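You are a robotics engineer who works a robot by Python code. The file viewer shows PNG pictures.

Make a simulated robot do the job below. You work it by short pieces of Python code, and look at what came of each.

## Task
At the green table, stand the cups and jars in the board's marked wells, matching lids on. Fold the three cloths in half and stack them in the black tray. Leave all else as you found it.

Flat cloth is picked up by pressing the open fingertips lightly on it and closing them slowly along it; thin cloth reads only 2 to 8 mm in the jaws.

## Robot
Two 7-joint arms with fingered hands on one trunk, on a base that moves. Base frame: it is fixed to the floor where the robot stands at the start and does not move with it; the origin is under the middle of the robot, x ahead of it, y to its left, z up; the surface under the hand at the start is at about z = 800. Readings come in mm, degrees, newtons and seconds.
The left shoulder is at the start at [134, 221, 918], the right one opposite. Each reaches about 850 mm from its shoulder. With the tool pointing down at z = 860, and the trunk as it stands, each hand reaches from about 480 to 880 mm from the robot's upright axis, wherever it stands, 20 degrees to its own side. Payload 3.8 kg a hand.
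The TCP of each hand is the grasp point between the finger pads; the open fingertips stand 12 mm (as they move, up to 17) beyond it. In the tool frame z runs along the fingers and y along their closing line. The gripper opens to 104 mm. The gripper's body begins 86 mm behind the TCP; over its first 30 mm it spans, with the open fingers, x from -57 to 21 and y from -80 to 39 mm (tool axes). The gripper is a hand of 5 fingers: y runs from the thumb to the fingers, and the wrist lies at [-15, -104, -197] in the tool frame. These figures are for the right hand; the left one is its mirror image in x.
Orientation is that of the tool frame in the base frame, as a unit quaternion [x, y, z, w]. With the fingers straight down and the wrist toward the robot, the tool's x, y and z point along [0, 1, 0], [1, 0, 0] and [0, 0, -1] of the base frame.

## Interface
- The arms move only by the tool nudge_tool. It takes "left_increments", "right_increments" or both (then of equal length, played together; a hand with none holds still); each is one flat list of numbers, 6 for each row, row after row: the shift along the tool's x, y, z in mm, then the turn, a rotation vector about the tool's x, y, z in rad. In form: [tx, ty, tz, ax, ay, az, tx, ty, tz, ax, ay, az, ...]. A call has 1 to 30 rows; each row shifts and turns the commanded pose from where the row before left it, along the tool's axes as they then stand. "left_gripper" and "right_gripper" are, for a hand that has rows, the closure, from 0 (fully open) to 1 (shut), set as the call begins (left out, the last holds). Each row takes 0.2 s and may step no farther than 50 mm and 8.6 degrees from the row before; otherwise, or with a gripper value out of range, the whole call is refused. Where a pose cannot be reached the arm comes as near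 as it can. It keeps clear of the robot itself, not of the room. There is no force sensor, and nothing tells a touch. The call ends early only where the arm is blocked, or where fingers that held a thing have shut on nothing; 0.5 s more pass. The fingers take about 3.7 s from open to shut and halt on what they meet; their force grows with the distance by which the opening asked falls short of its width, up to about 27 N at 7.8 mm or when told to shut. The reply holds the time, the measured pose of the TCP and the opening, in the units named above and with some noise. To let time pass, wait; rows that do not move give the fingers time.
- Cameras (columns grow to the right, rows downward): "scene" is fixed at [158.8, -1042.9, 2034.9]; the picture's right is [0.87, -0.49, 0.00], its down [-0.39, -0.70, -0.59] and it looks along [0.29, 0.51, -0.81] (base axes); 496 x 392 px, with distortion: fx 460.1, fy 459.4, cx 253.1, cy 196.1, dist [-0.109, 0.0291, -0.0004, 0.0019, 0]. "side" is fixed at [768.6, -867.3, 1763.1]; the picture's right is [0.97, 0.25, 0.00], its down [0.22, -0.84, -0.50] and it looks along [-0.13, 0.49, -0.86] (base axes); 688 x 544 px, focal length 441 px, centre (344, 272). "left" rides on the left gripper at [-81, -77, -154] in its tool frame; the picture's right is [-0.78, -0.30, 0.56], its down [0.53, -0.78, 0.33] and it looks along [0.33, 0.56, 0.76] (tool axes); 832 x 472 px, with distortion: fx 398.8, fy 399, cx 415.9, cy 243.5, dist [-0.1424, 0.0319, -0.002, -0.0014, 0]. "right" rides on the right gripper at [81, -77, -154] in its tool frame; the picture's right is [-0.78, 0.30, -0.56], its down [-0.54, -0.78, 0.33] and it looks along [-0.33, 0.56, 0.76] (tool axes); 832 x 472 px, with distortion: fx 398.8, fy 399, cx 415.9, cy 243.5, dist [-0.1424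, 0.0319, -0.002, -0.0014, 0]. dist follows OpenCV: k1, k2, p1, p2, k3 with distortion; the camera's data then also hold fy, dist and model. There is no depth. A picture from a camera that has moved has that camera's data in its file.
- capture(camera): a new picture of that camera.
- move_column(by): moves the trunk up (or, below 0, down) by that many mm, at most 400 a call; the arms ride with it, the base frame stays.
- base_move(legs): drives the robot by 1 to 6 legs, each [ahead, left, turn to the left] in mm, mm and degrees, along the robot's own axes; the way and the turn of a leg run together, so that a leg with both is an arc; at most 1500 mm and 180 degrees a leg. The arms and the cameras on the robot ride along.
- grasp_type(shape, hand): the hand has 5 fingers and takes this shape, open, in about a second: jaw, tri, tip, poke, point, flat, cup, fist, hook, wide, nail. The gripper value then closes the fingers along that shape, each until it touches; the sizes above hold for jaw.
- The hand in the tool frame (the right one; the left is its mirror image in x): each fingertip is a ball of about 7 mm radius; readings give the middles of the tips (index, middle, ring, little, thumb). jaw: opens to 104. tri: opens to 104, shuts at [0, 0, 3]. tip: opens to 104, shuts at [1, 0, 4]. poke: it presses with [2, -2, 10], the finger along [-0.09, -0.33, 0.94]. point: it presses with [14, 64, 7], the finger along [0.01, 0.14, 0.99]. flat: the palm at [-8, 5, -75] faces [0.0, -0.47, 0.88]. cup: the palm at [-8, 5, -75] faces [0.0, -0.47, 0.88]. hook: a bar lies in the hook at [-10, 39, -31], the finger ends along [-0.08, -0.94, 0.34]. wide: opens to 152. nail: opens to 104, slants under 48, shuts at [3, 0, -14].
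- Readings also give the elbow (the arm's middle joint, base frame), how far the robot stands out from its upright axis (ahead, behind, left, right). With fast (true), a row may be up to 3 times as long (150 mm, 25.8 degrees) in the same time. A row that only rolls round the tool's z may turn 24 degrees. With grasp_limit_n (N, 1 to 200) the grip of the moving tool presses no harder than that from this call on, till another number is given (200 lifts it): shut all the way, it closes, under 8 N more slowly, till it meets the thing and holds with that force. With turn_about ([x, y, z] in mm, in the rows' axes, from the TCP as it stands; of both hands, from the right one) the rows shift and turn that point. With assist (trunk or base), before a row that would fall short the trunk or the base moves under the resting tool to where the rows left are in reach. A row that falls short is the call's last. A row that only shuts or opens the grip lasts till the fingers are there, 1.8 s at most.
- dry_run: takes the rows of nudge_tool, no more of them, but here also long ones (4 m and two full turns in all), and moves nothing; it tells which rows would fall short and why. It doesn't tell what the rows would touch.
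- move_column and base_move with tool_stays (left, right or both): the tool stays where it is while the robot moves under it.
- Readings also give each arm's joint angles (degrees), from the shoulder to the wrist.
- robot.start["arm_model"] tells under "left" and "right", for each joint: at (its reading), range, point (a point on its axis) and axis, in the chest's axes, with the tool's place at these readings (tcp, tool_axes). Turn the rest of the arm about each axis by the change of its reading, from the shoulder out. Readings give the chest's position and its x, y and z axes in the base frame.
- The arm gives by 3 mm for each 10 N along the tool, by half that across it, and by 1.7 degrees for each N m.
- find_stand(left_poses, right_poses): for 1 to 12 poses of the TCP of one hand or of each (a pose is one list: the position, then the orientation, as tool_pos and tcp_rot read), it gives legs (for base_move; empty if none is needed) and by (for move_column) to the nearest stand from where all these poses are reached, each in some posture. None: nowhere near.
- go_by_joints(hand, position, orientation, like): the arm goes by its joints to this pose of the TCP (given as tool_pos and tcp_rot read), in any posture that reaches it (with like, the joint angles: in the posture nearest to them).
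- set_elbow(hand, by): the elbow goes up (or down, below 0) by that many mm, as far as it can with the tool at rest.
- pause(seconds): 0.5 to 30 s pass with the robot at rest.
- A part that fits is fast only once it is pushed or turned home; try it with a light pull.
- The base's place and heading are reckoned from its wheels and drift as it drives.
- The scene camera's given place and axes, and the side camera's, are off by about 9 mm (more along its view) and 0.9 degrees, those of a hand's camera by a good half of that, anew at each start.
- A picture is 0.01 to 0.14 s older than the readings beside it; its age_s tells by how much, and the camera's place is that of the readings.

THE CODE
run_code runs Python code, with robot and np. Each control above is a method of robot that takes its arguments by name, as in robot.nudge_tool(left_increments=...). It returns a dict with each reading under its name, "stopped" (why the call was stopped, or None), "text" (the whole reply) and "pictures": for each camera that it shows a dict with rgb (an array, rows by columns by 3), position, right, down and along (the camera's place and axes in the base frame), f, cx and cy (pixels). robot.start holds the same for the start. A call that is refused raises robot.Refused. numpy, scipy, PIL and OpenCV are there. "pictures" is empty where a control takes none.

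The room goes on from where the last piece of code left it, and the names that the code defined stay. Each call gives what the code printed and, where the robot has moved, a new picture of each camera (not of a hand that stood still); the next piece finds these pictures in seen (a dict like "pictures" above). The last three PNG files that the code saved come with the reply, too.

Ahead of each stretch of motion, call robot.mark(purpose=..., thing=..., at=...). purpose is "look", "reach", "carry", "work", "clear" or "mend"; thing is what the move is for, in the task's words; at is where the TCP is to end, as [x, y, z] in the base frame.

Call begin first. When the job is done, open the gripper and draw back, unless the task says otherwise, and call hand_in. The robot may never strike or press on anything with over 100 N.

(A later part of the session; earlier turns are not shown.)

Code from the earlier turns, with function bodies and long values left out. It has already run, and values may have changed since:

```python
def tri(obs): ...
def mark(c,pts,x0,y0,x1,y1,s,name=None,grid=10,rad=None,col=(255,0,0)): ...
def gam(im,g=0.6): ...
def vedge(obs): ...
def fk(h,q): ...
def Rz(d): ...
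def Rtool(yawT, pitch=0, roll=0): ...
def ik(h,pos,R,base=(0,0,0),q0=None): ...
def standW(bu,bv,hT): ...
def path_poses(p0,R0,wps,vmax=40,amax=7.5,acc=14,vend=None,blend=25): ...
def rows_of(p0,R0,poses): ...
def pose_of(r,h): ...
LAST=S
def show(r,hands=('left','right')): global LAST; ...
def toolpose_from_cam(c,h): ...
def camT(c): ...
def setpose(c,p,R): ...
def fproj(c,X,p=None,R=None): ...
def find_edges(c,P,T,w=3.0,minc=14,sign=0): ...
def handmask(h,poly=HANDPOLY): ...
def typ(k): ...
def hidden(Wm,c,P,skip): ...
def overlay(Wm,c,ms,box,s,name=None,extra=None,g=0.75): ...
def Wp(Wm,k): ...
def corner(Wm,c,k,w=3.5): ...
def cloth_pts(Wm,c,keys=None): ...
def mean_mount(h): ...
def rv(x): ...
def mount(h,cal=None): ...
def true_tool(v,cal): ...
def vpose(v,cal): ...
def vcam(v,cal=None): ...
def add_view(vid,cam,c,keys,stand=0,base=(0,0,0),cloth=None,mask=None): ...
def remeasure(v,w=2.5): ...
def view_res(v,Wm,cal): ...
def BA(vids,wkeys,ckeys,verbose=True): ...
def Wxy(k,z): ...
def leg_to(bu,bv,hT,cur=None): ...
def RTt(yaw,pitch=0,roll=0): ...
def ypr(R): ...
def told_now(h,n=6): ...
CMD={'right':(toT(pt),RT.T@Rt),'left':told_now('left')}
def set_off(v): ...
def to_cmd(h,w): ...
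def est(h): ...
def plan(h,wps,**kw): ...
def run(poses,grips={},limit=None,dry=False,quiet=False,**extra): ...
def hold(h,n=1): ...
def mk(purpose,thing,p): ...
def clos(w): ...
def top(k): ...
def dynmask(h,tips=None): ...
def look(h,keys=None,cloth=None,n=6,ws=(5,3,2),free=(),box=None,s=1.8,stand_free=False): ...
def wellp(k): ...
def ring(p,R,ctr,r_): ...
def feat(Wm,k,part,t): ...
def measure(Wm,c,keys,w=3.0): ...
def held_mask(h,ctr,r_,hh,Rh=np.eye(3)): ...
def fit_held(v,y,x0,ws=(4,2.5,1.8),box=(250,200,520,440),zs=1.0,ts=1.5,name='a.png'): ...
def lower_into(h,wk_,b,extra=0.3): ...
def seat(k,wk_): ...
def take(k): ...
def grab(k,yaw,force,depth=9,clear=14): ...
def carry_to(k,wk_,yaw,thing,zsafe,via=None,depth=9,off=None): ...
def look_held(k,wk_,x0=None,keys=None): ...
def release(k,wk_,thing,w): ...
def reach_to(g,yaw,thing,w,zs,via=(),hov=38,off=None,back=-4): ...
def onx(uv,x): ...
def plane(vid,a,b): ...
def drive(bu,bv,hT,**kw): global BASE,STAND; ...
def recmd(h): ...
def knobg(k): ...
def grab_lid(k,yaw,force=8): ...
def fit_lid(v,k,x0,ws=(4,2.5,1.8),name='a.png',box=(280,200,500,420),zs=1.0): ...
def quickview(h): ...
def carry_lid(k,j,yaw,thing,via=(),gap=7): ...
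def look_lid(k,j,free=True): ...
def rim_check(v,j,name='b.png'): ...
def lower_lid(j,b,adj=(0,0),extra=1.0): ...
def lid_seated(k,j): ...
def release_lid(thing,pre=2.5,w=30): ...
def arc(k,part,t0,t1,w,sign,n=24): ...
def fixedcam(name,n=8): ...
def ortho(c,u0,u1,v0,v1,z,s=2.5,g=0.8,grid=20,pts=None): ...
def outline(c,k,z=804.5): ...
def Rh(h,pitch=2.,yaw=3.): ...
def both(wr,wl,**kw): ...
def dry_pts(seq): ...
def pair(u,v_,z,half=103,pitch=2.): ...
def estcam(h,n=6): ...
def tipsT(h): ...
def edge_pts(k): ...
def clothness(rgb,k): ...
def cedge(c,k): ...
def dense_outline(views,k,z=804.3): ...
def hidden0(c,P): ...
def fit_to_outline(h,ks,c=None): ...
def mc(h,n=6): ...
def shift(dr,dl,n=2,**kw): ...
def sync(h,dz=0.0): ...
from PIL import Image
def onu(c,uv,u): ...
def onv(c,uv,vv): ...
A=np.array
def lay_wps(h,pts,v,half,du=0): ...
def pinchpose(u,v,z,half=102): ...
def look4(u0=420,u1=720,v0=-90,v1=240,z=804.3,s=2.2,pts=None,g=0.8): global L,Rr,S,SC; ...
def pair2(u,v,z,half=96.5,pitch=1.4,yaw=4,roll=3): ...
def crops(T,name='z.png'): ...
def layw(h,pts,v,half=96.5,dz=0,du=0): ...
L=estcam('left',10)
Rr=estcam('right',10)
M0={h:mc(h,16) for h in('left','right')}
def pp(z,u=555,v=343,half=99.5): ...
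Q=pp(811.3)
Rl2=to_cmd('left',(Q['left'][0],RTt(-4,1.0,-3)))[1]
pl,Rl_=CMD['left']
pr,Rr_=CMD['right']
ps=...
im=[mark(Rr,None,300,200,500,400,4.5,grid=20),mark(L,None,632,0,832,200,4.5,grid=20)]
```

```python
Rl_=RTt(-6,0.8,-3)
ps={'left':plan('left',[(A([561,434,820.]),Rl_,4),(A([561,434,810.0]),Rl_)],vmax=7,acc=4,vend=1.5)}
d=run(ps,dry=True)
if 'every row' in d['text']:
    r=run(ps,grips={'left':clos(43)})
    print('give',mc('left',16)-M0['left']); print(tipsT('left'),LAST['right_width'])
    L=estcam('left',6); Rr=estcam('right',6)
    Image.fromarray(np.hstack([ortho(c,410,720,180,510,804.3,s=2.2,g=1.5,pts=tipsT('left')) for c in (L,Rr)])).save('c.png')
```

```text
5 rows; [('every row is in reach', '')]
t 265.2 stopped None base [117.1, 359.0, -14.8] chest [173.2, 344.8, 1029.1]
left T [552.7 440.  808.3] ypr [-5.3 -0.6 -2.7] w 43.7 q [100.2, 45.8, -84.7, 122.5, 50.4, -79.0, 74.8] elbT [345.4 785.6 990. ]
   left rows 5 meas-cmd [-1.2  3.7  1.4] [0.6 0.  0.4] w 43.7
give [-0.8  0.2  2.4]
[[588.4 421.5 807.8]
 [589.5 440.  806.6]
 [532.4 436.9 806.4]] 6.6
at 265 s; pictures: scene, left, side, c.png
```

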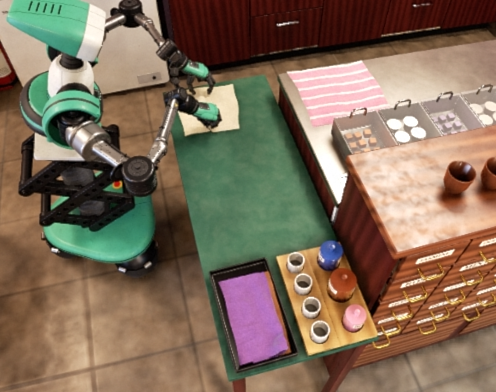

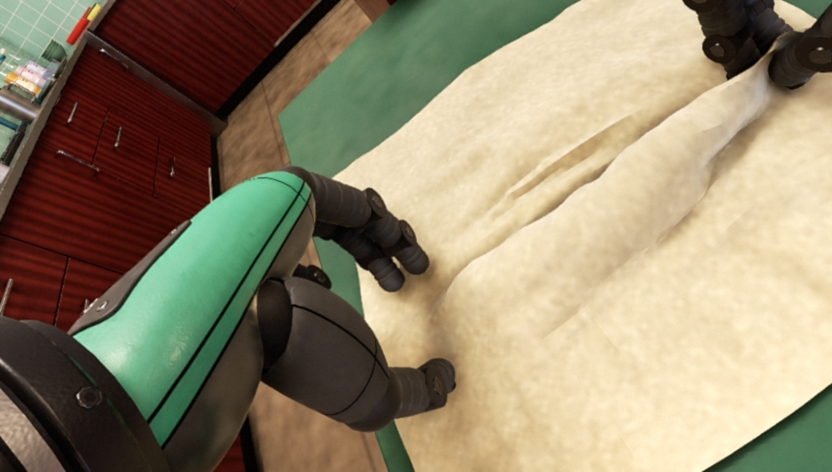

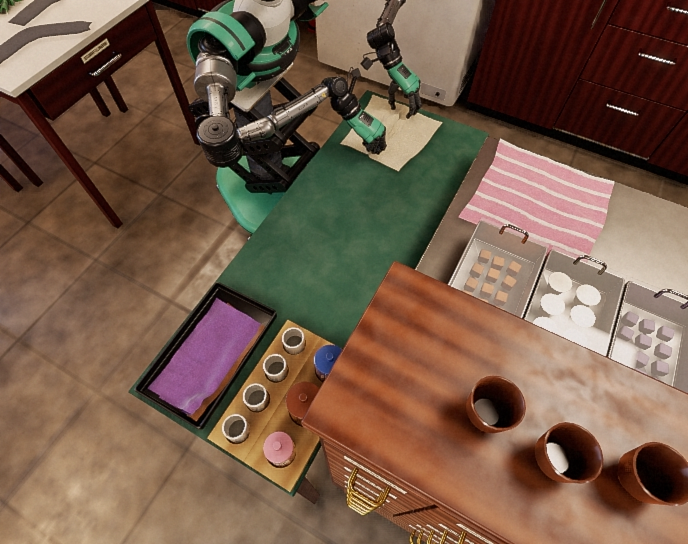

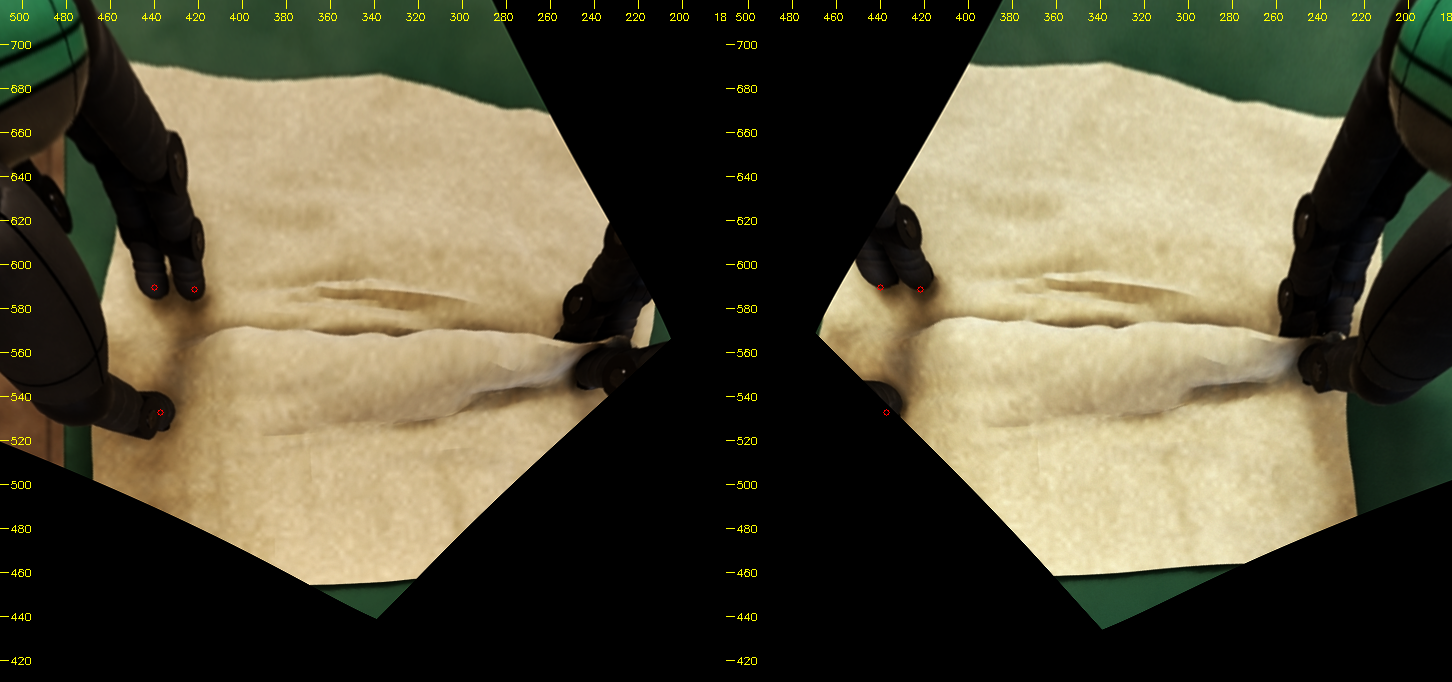

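```python
Rl2=to_cmd('left',(A([561,434,810.]),RTt(-6,0.6,-1.5)))[1]
ps={'left':[(CMD['left'][0]+[0,0,-0.7-0.12*i],Rl2) for i in range(8)]}
d=run(ps,dry=True)
if 'every row' not in d['text']: ps={'left':[(p,CMD['left'][1]) for p,_ in ps['left']]}
r=run(ps,grips={'left':clos(20)},limit=7)
print('give',mc('left',16)-M0['left']); print(tipsT('left'),LAST['right_width'])
look4(410,720,180,510,pts=np.r_[tipsT('left'),tipsT('right'),edge_pts('cr')[::4]],g=1.5)
im=[mark(L,None,330,200,530,400,4.5,grid=20),mark(Rr,None,0,0,200,200,4.5,grid=20)]
Image.fromarray(gam(np.hstack(im),1.2)).save('b.png')
```

```text
8 rows; [('every row is in reach', '')]
t 267.3 stopped None base [117.2, 358.9, -14.8] chest [173.3, 344.7, 1029.1]
left T [554.3 439.4 807.9] ypr [-5.3 -0.6 -1.7] w 15.7 q [100.3, 45.0, -84.9, 122.0, 50.1, -79.7, 74.6] elbT [347.3 781.8 990.9]
   left rows 8 meas-cmd [0.4 3.1 2.6] [ 0.1 -0.1  0.4] w 15.7
give [ 1.1 -0.4  3.2]
[[576.6 423.6 804.7]
 [574.6 441.3 805.7]
 [549.7 434.6 807.2]] 6.5
at 267 s; pictures: scene, left, side, c.png, b.png
```

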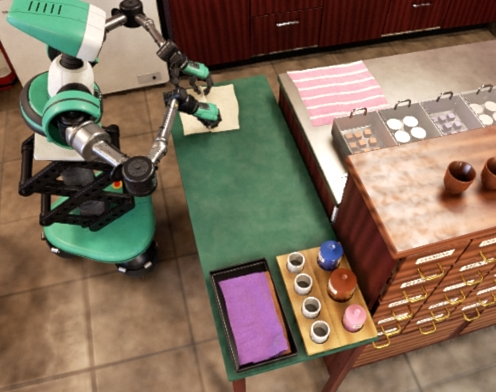

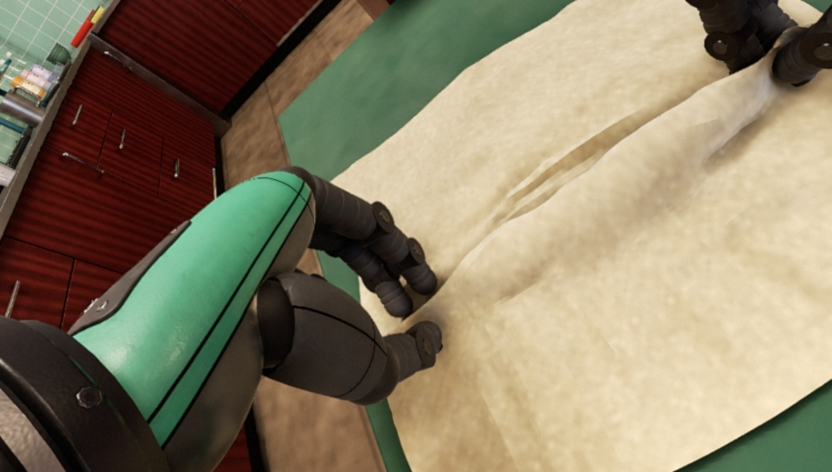

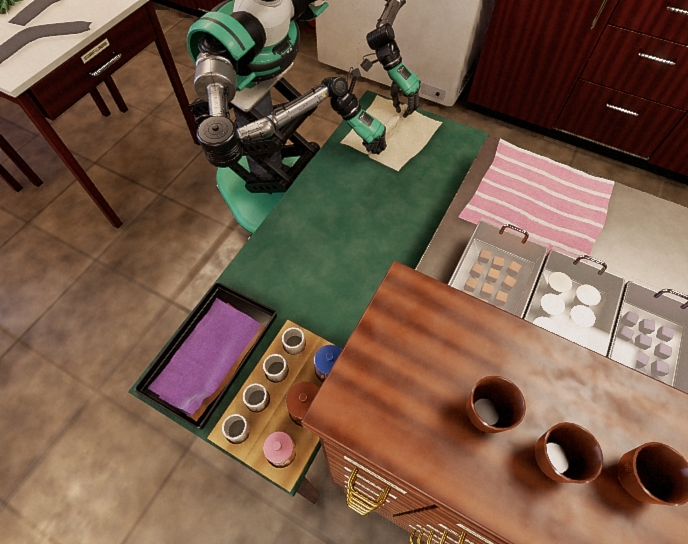

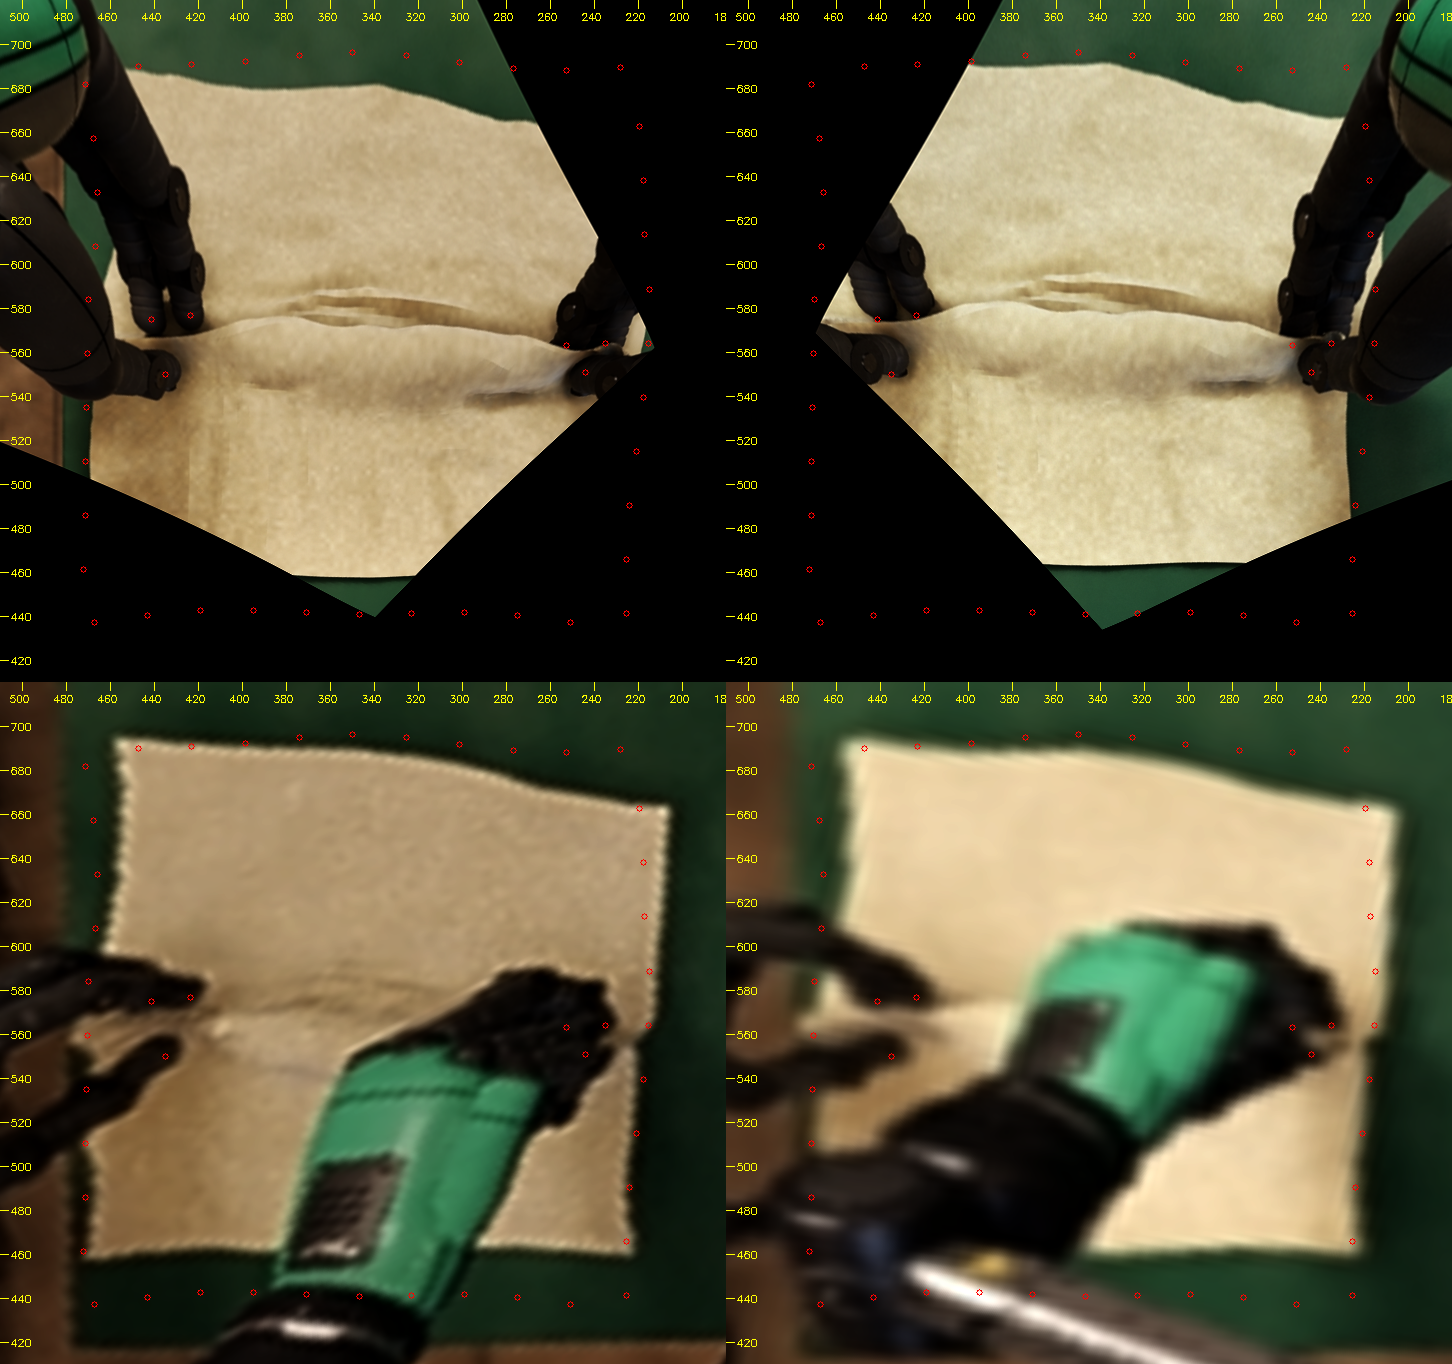

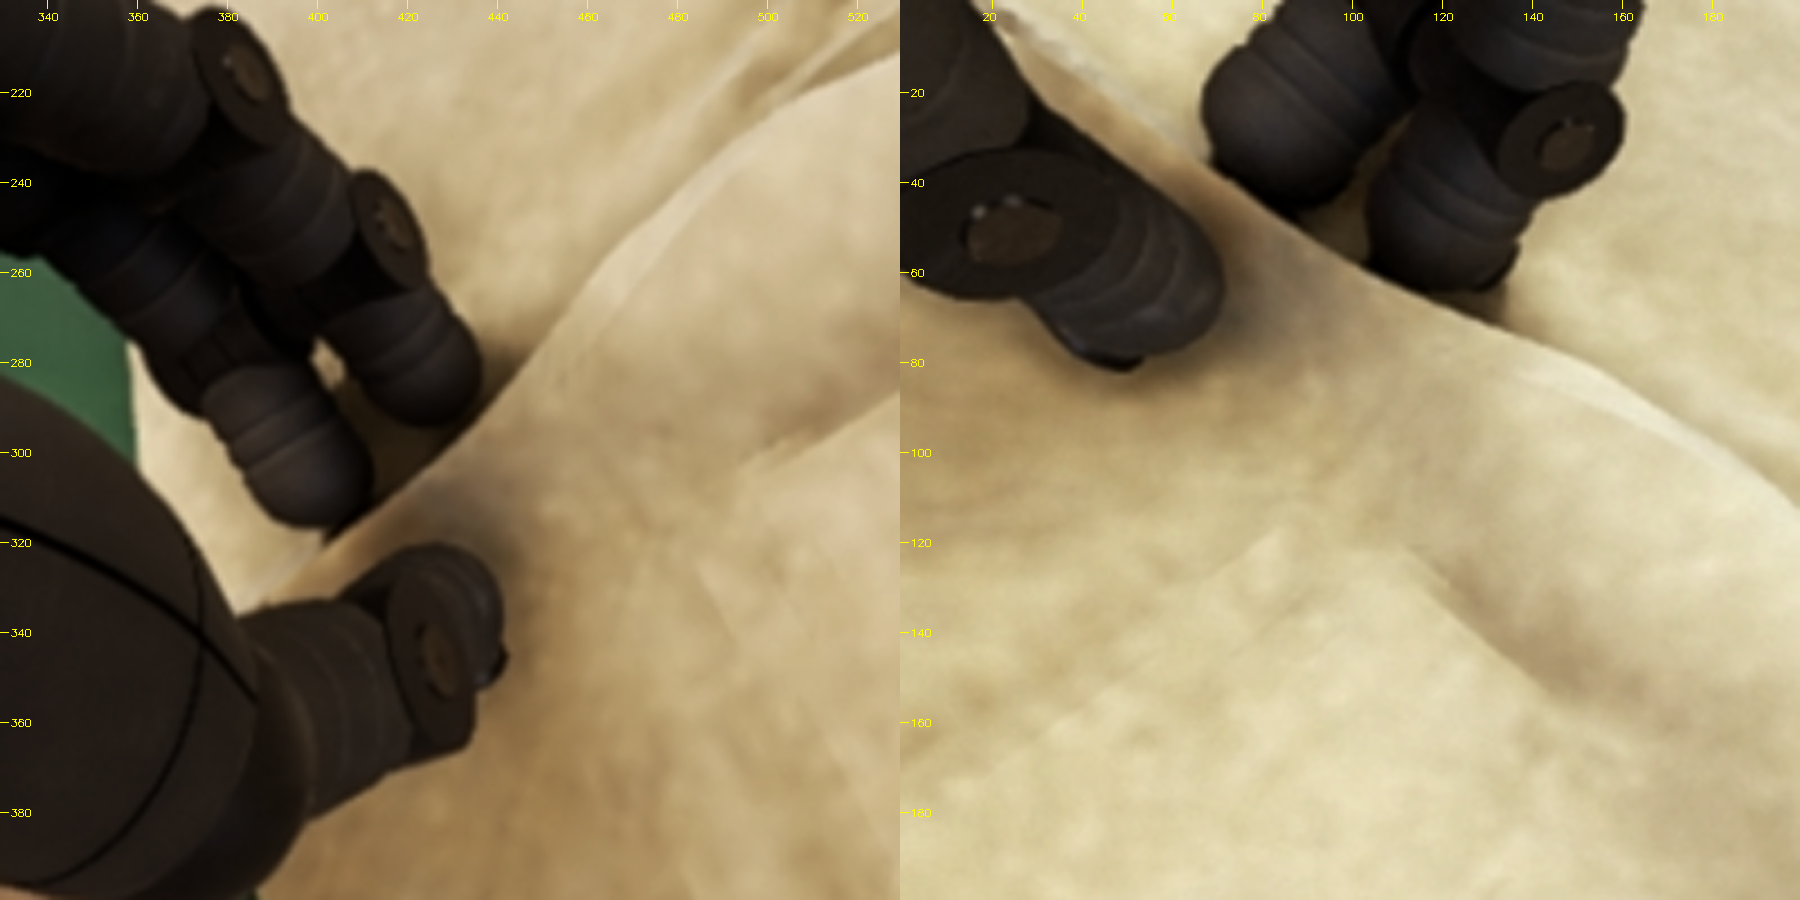

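```python
p0,R0_=CMD['left']
r=run({'left':[(p0+A([1.3*min(i+1,3),0,0]),R0_) for i in range(6)]},grips={'left':1.0},limit=20)
print('give',mc('left',16)-M0['left']); print(tipsT('left'),LAST['right_width'])
look4(410,720,180,510,pts=np.r_[tipsT('left'),tipsT('right'),edge_pts('cr')[::4]],g=1.5)
im=[mark(L,None,330,200,530,400,4.5,grid=20),mark(Rr,None,0,0,200,200,4.5,grid=20)]
Image.fromarray(gam(np.hstack(im),1.0)).save('b.png')
```

```text
t 268.9 stopped None base [117.1, 358.9, -14.8] chest [173.2, 344.7, 1029.1]
left T [556.8 439.4 807.5] ypr [-5.4 -0.4 -1.6] w 5.0 q [100.3, 44.8, -84.8, 121.3, 50.4, -79.6, 74.0] elbT [348.5 781.1 989.8]
   left rows 6 meas-cmd [-1.1  3.1  2.2] [0.2 0.1 0.2] w 5.0
give [-0.3 -0.4  2.9]
[[573.  425.  805.9]
 [571.  444.1 806. ]
 [562.9 432.9 809. ]] 6.5
at 269 s; pictures: scene, left, side, c.png, b.png
```

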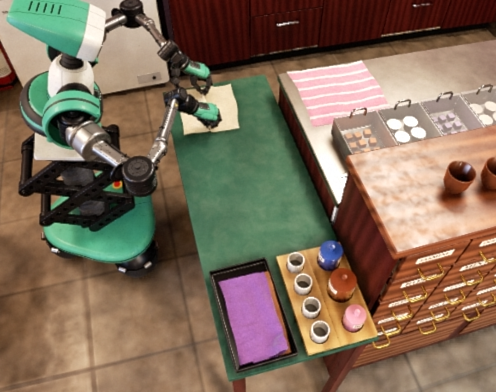

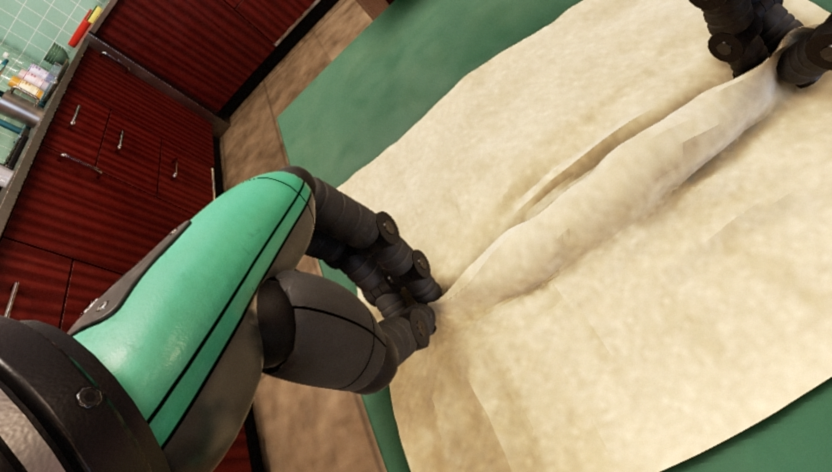

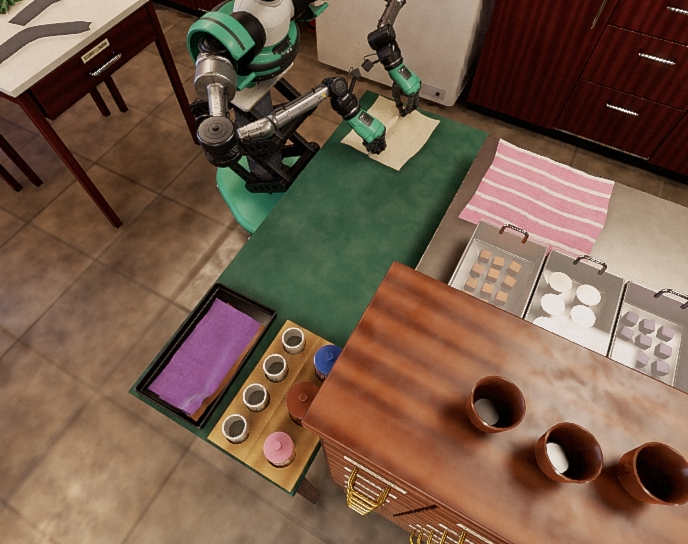

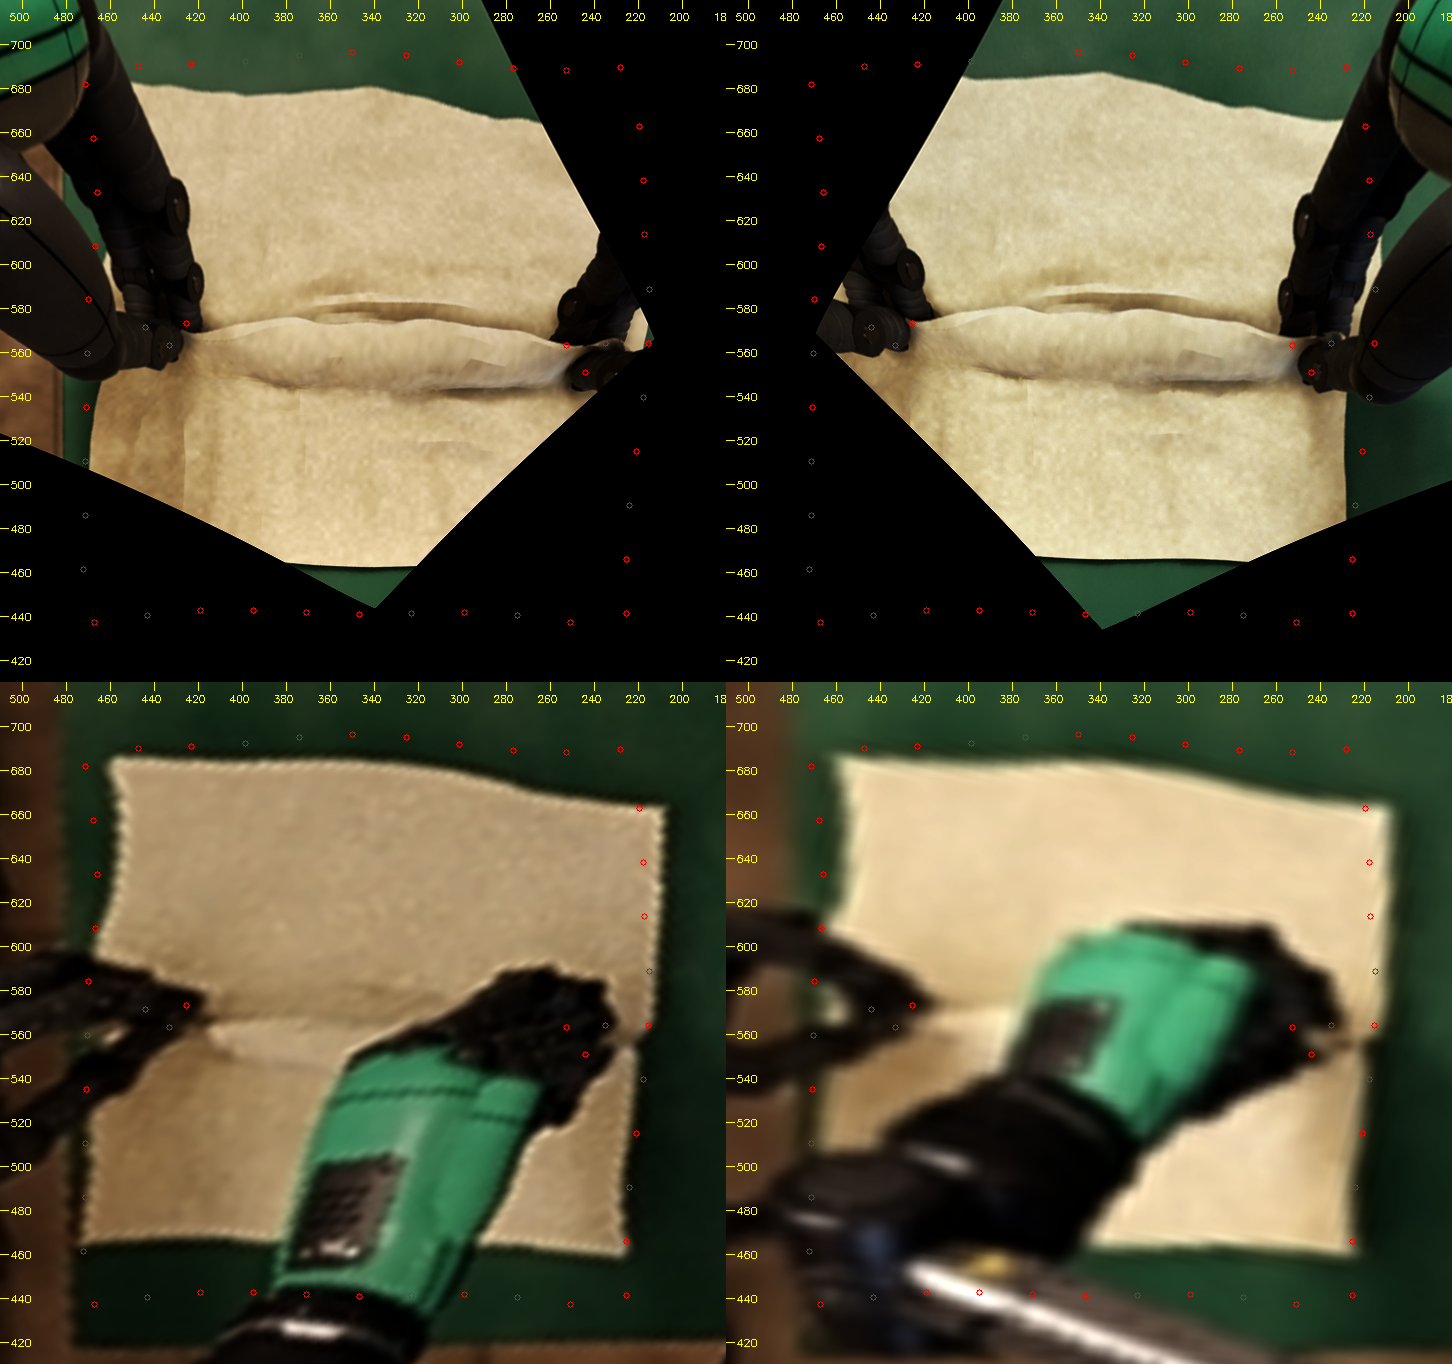

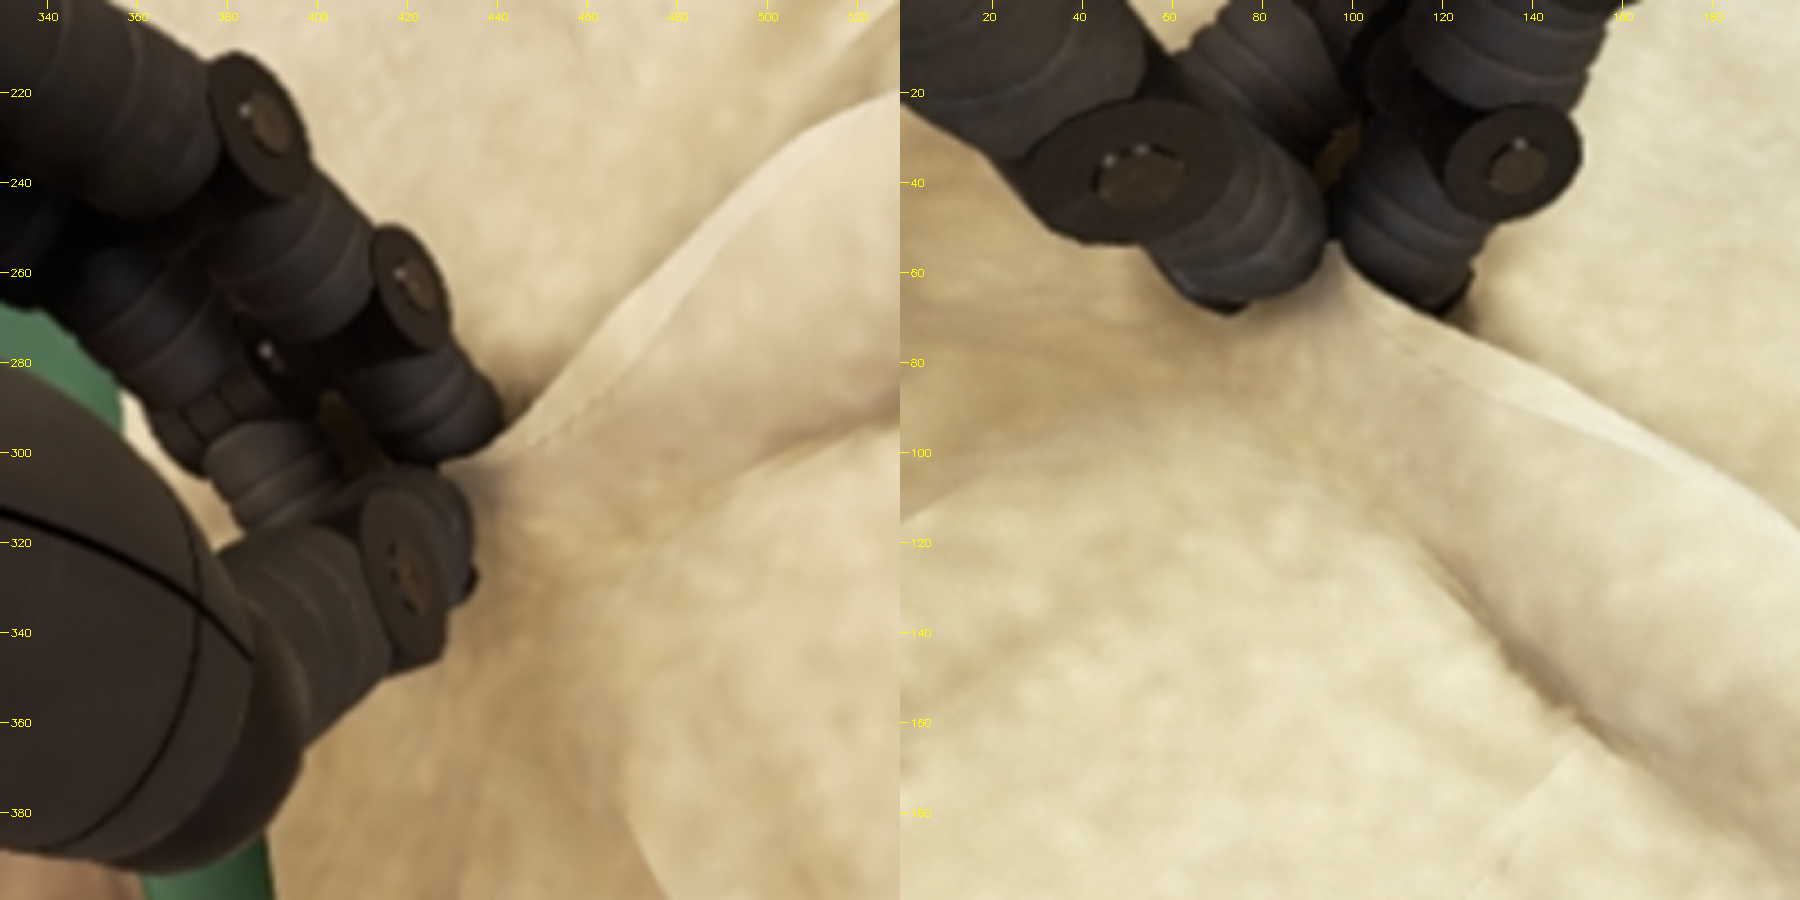

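```python
mk('work','cream cloth: lift by its middle line so it folds in half',A([465,243,980]))
ps={'right':[(CMD['right'][0]+A([0.05*z,0,z]),CMD['right'][1]) for z in(3,8,15,23,31,37,40)],'left':[(CMD['left'][0]+A([-0.1*z,0,z]),CMD['left'][1]) for z in(3,8,15,23,31,37,40)]}
r=run(ps)
print(est('left')[0],est('right')[0])
```

```text
t 270.8 stopped None base [117.1, 358.9, -14.8] chest [173.7, 344.3, 1029.4]
right T [556.3 248.5 854.3] ypr [ 4.4 -1.1  2.9] w 6.4 q [100.5, 56.9, -76.7, 125.5, 58.0, -78.8, 65.5] elbT [ 301.1  -74.  1000.9]
left T [553.3 439.3 845. ] ypr [-5.3 -0.2 -1.5] w 4.8 q [104.3, 44.7, -82.2, 121.9, 55.9, -82.8, 72.9] elbT [ 349.5  781.4 1008.1]
   right rows 7 meas-cmd [ 0.3  2.2 -0.2] [-0.3  0.6  0.7] w 6.4
   left rows 7 meas-cmd [-0.6  3.  -0.3] [0.3 0.3 0.4] w 4.8
[560.9 434.  848.5] [557.  243.5 850.2]
at 271 s; pictures: scene, right, left, side
```

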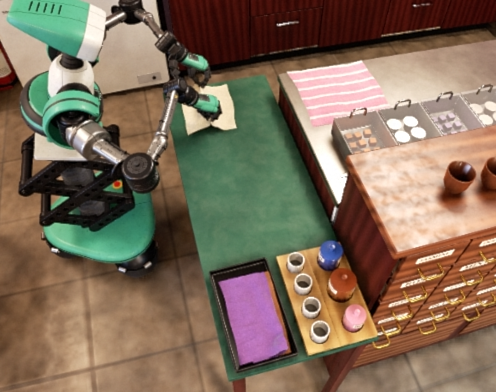

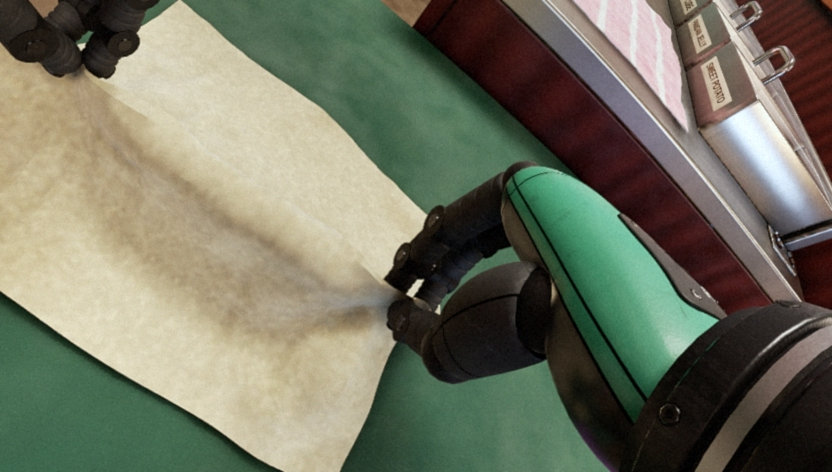

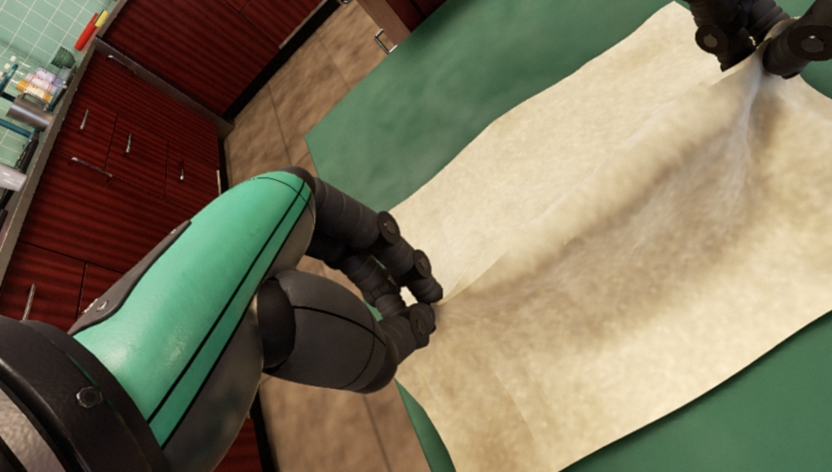

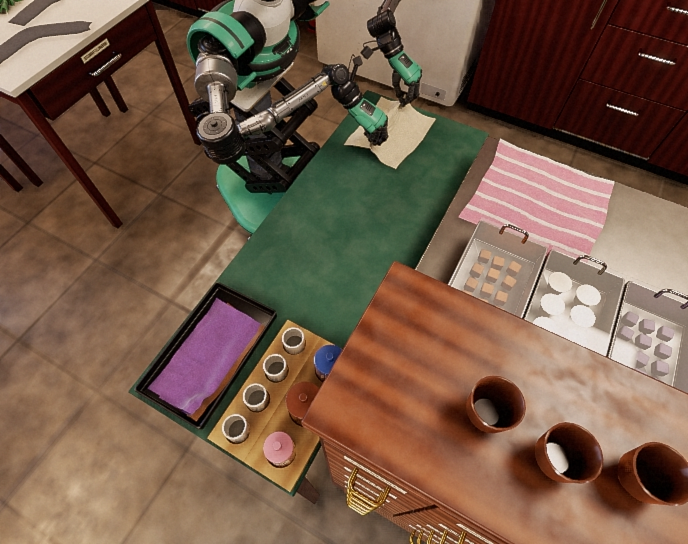

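```python
def pair3(u,v,z,half=95,pitch=1.0):
    return {'right':(A([u,v-half,z+0.5],float),RTt(4,pitch,3)),'left':(A([u,v+half,z-0.5],float),RTt(-6,pitch,-2.5))}
Pa=pair3(558,338.7,900); Pb=pair3(545,338.7,965); Pc=pair3(465,338.7,982)
ps=both([(*Pa['right'],30),(*Pb['right'],40),Pc['right']],[(*Pa['left'],30),(*Pb['left'],40),Pc['left']],vmax=20,acc=6,vend=4)
d=run(ps,dry=True)
if 'every row' in d['text']:
    r=run(ps)
    S=fixedcam('side'); SC=fixedcam('scene'); L=estcam('left'); Rr=estcam('right')
    T=np.r_[tipsT('left'),tipsT('right')]; crops(T)
```

```text
13 rows; [('every row is in reach', '')]
t 273.9 stopped None base [117.1, 358.9, -14.8] chest [173.6, 344.1, 1028.7]
right T [464.7 248.4 987.9] ypr [ 4.4 -0.8  2.8] w 6.4 q [115.2, 58.0, -62.3, 134.1, 81.4, -97.0, 69.4] elbT [ 291.2  -79.6 1053.9]
left T [457.8 437.5 978.3] ypr [-5.7 -0.6 -2.5] w 4.8 q [118.5, 45.0, -68.0, 132.0, 78.5, -98.9, 79.3] elbT [ 341.7  783.5 1071.1]
   right rows 13 meas-cmd [0.8 1.8 1.1] [-0.5  0.5  0.7] w 6.4
   left rows 13 meas-cmd [-0.1  1.4 -0.1] [ 0.3  0.3 -0. ] w 4.8
at 275 s; pictures: scene, right, left, side, z.png
```

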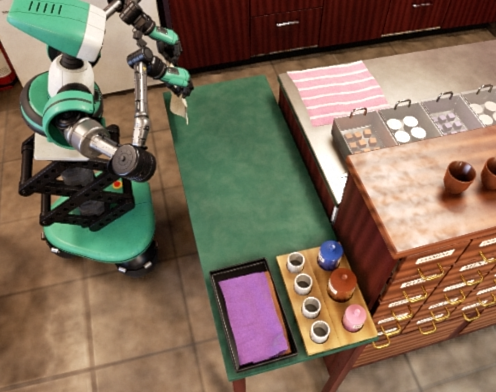

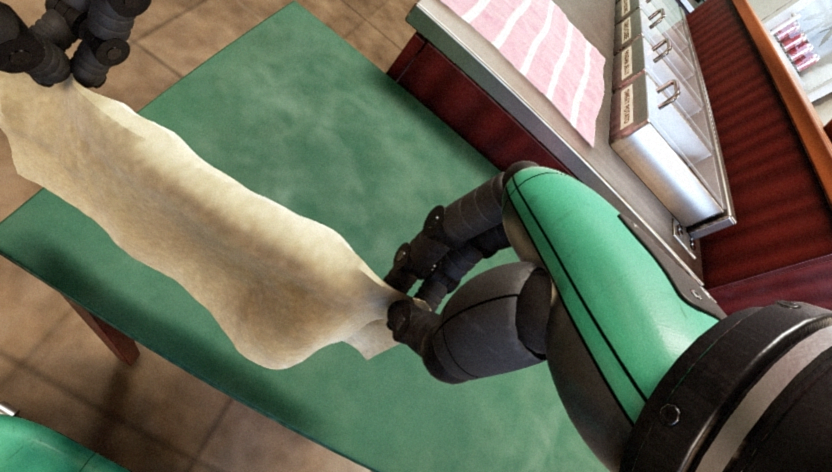

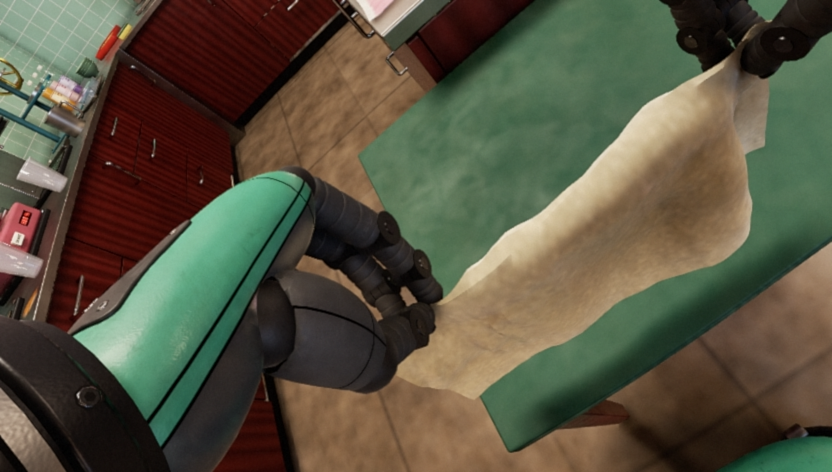

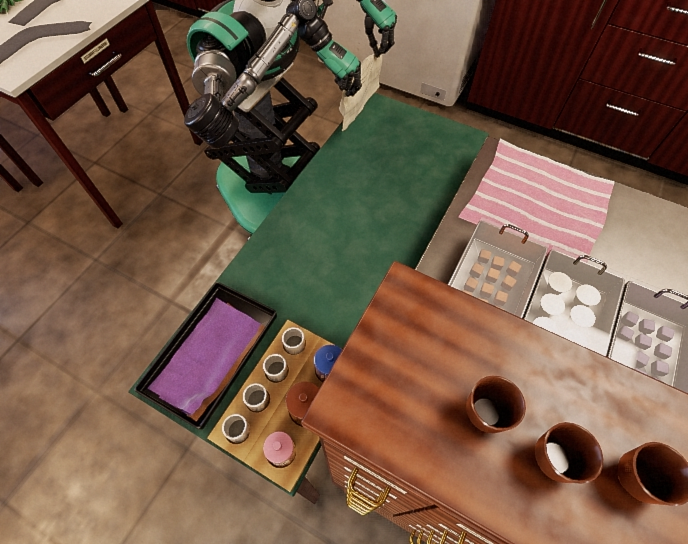

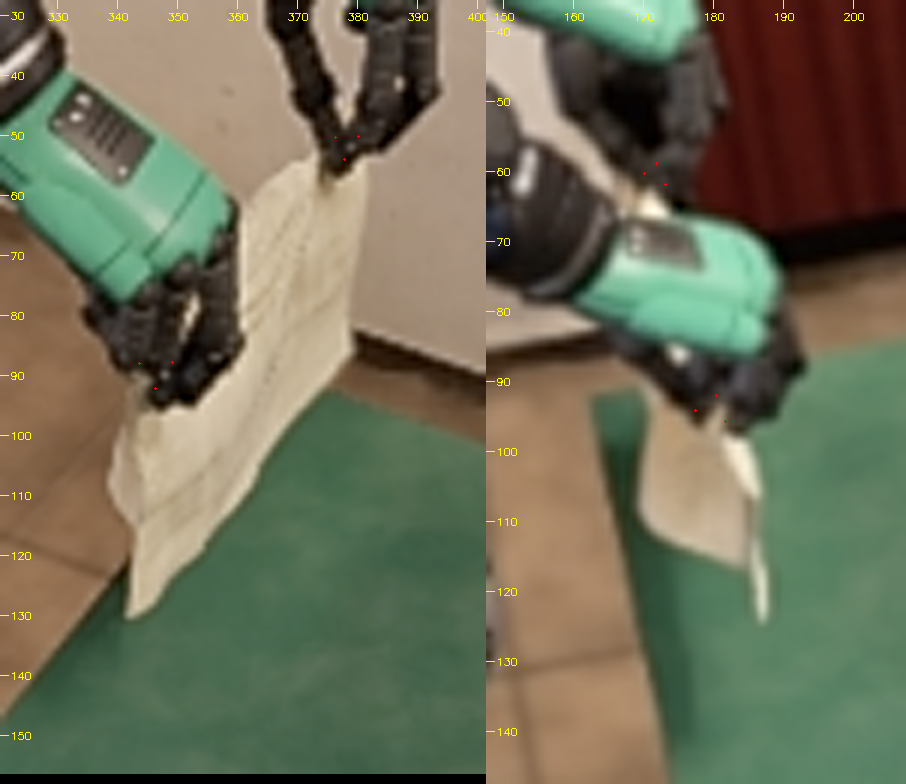

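```python
S0,SC0=S,SC; e0={h:est(h) for h in('left','right')}
print('far R',tri([(S,A([342.5,130.5])),(SC,A([187,124.5]))]))
print('near R',tri([(Rr,A([368.,360.])),(L,A([765.,146.]))]))
print('near L',tri([(Rr,A([17.,173.])),(L,A([473.,400.]))]))
mk('carry','cream cloth onto the stack in the black tray',A([588,-605,832]))
MC={h:mc(h,12) for h in('left','right')}
r=drive(22,-474,0)
for h in('left','right'):
    p,R=told_now(h,12); CMD[h]=(p-MC[h],CMD[h][1]); print(h,est(h)[0],LAST[h+'_width'])
S=fixedcam('side'); SC=fixedcam('scene'); L=estcam('left'); Rr=estcam('right')
T=np.r_[tipsT('left'),tipsT('right')]; crops(T)
Image.fromarray(np.hstack([ortho(c,400,760,-680,-320,824,s=1.7,g=0.6) for c in (L,Rr,S)])).save('b.png')
```

```text
far R (array([476.3, 210.3, 865.9]), [array([-0.1,  0.3]), array([-0.1, -0.2])])
near R (array([477.5, 206. , 857.8]), [array([ 0.2, -0.3]), array([0.3, 0.3])])
near L (array([449.9, 470.2, 863.1]), [array([-1.3,  1.2]), array([-0.8, -1.3])])
t 279.4 stopped None base [-91.3, -454.3, -13.5] chest [-33.3, -469.9, 1028.6]
left T [ 460.3 -394.3  978.3] ypr [-4.4 -0.7 -2.4] w 4.8 q [118.5, 45.0, -68.0, 132.0, 78.5, -98.9, 79.3] elbT [ 336.1  -49.5 1070.9]
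right T [ 471.1 -583.2  987.2] ypr [ 5.6 -0.8  2.8] w 6.4 q [115.1, 58.0, -62.4, 134.0, 81.4, -96.9, 69.4] elbT [ 304.2 -912.9 1054.1]
right meas-cmd [ 2.5 -0.3  0.4] [-0.4  0.5  0.6]
left meas-cmd [ 1.9 -0.7 -0.1] [0.3 0.3 0. ]
base T [  25.4 -462.7    0. ] 1.0000000000000018
left [ 467.  -396.3  981.5] 4.8
right [ 471.1 -585.8  982.5] 6.4
at 280 s; pictures: scene, right, left, side, z.png, b.png
```

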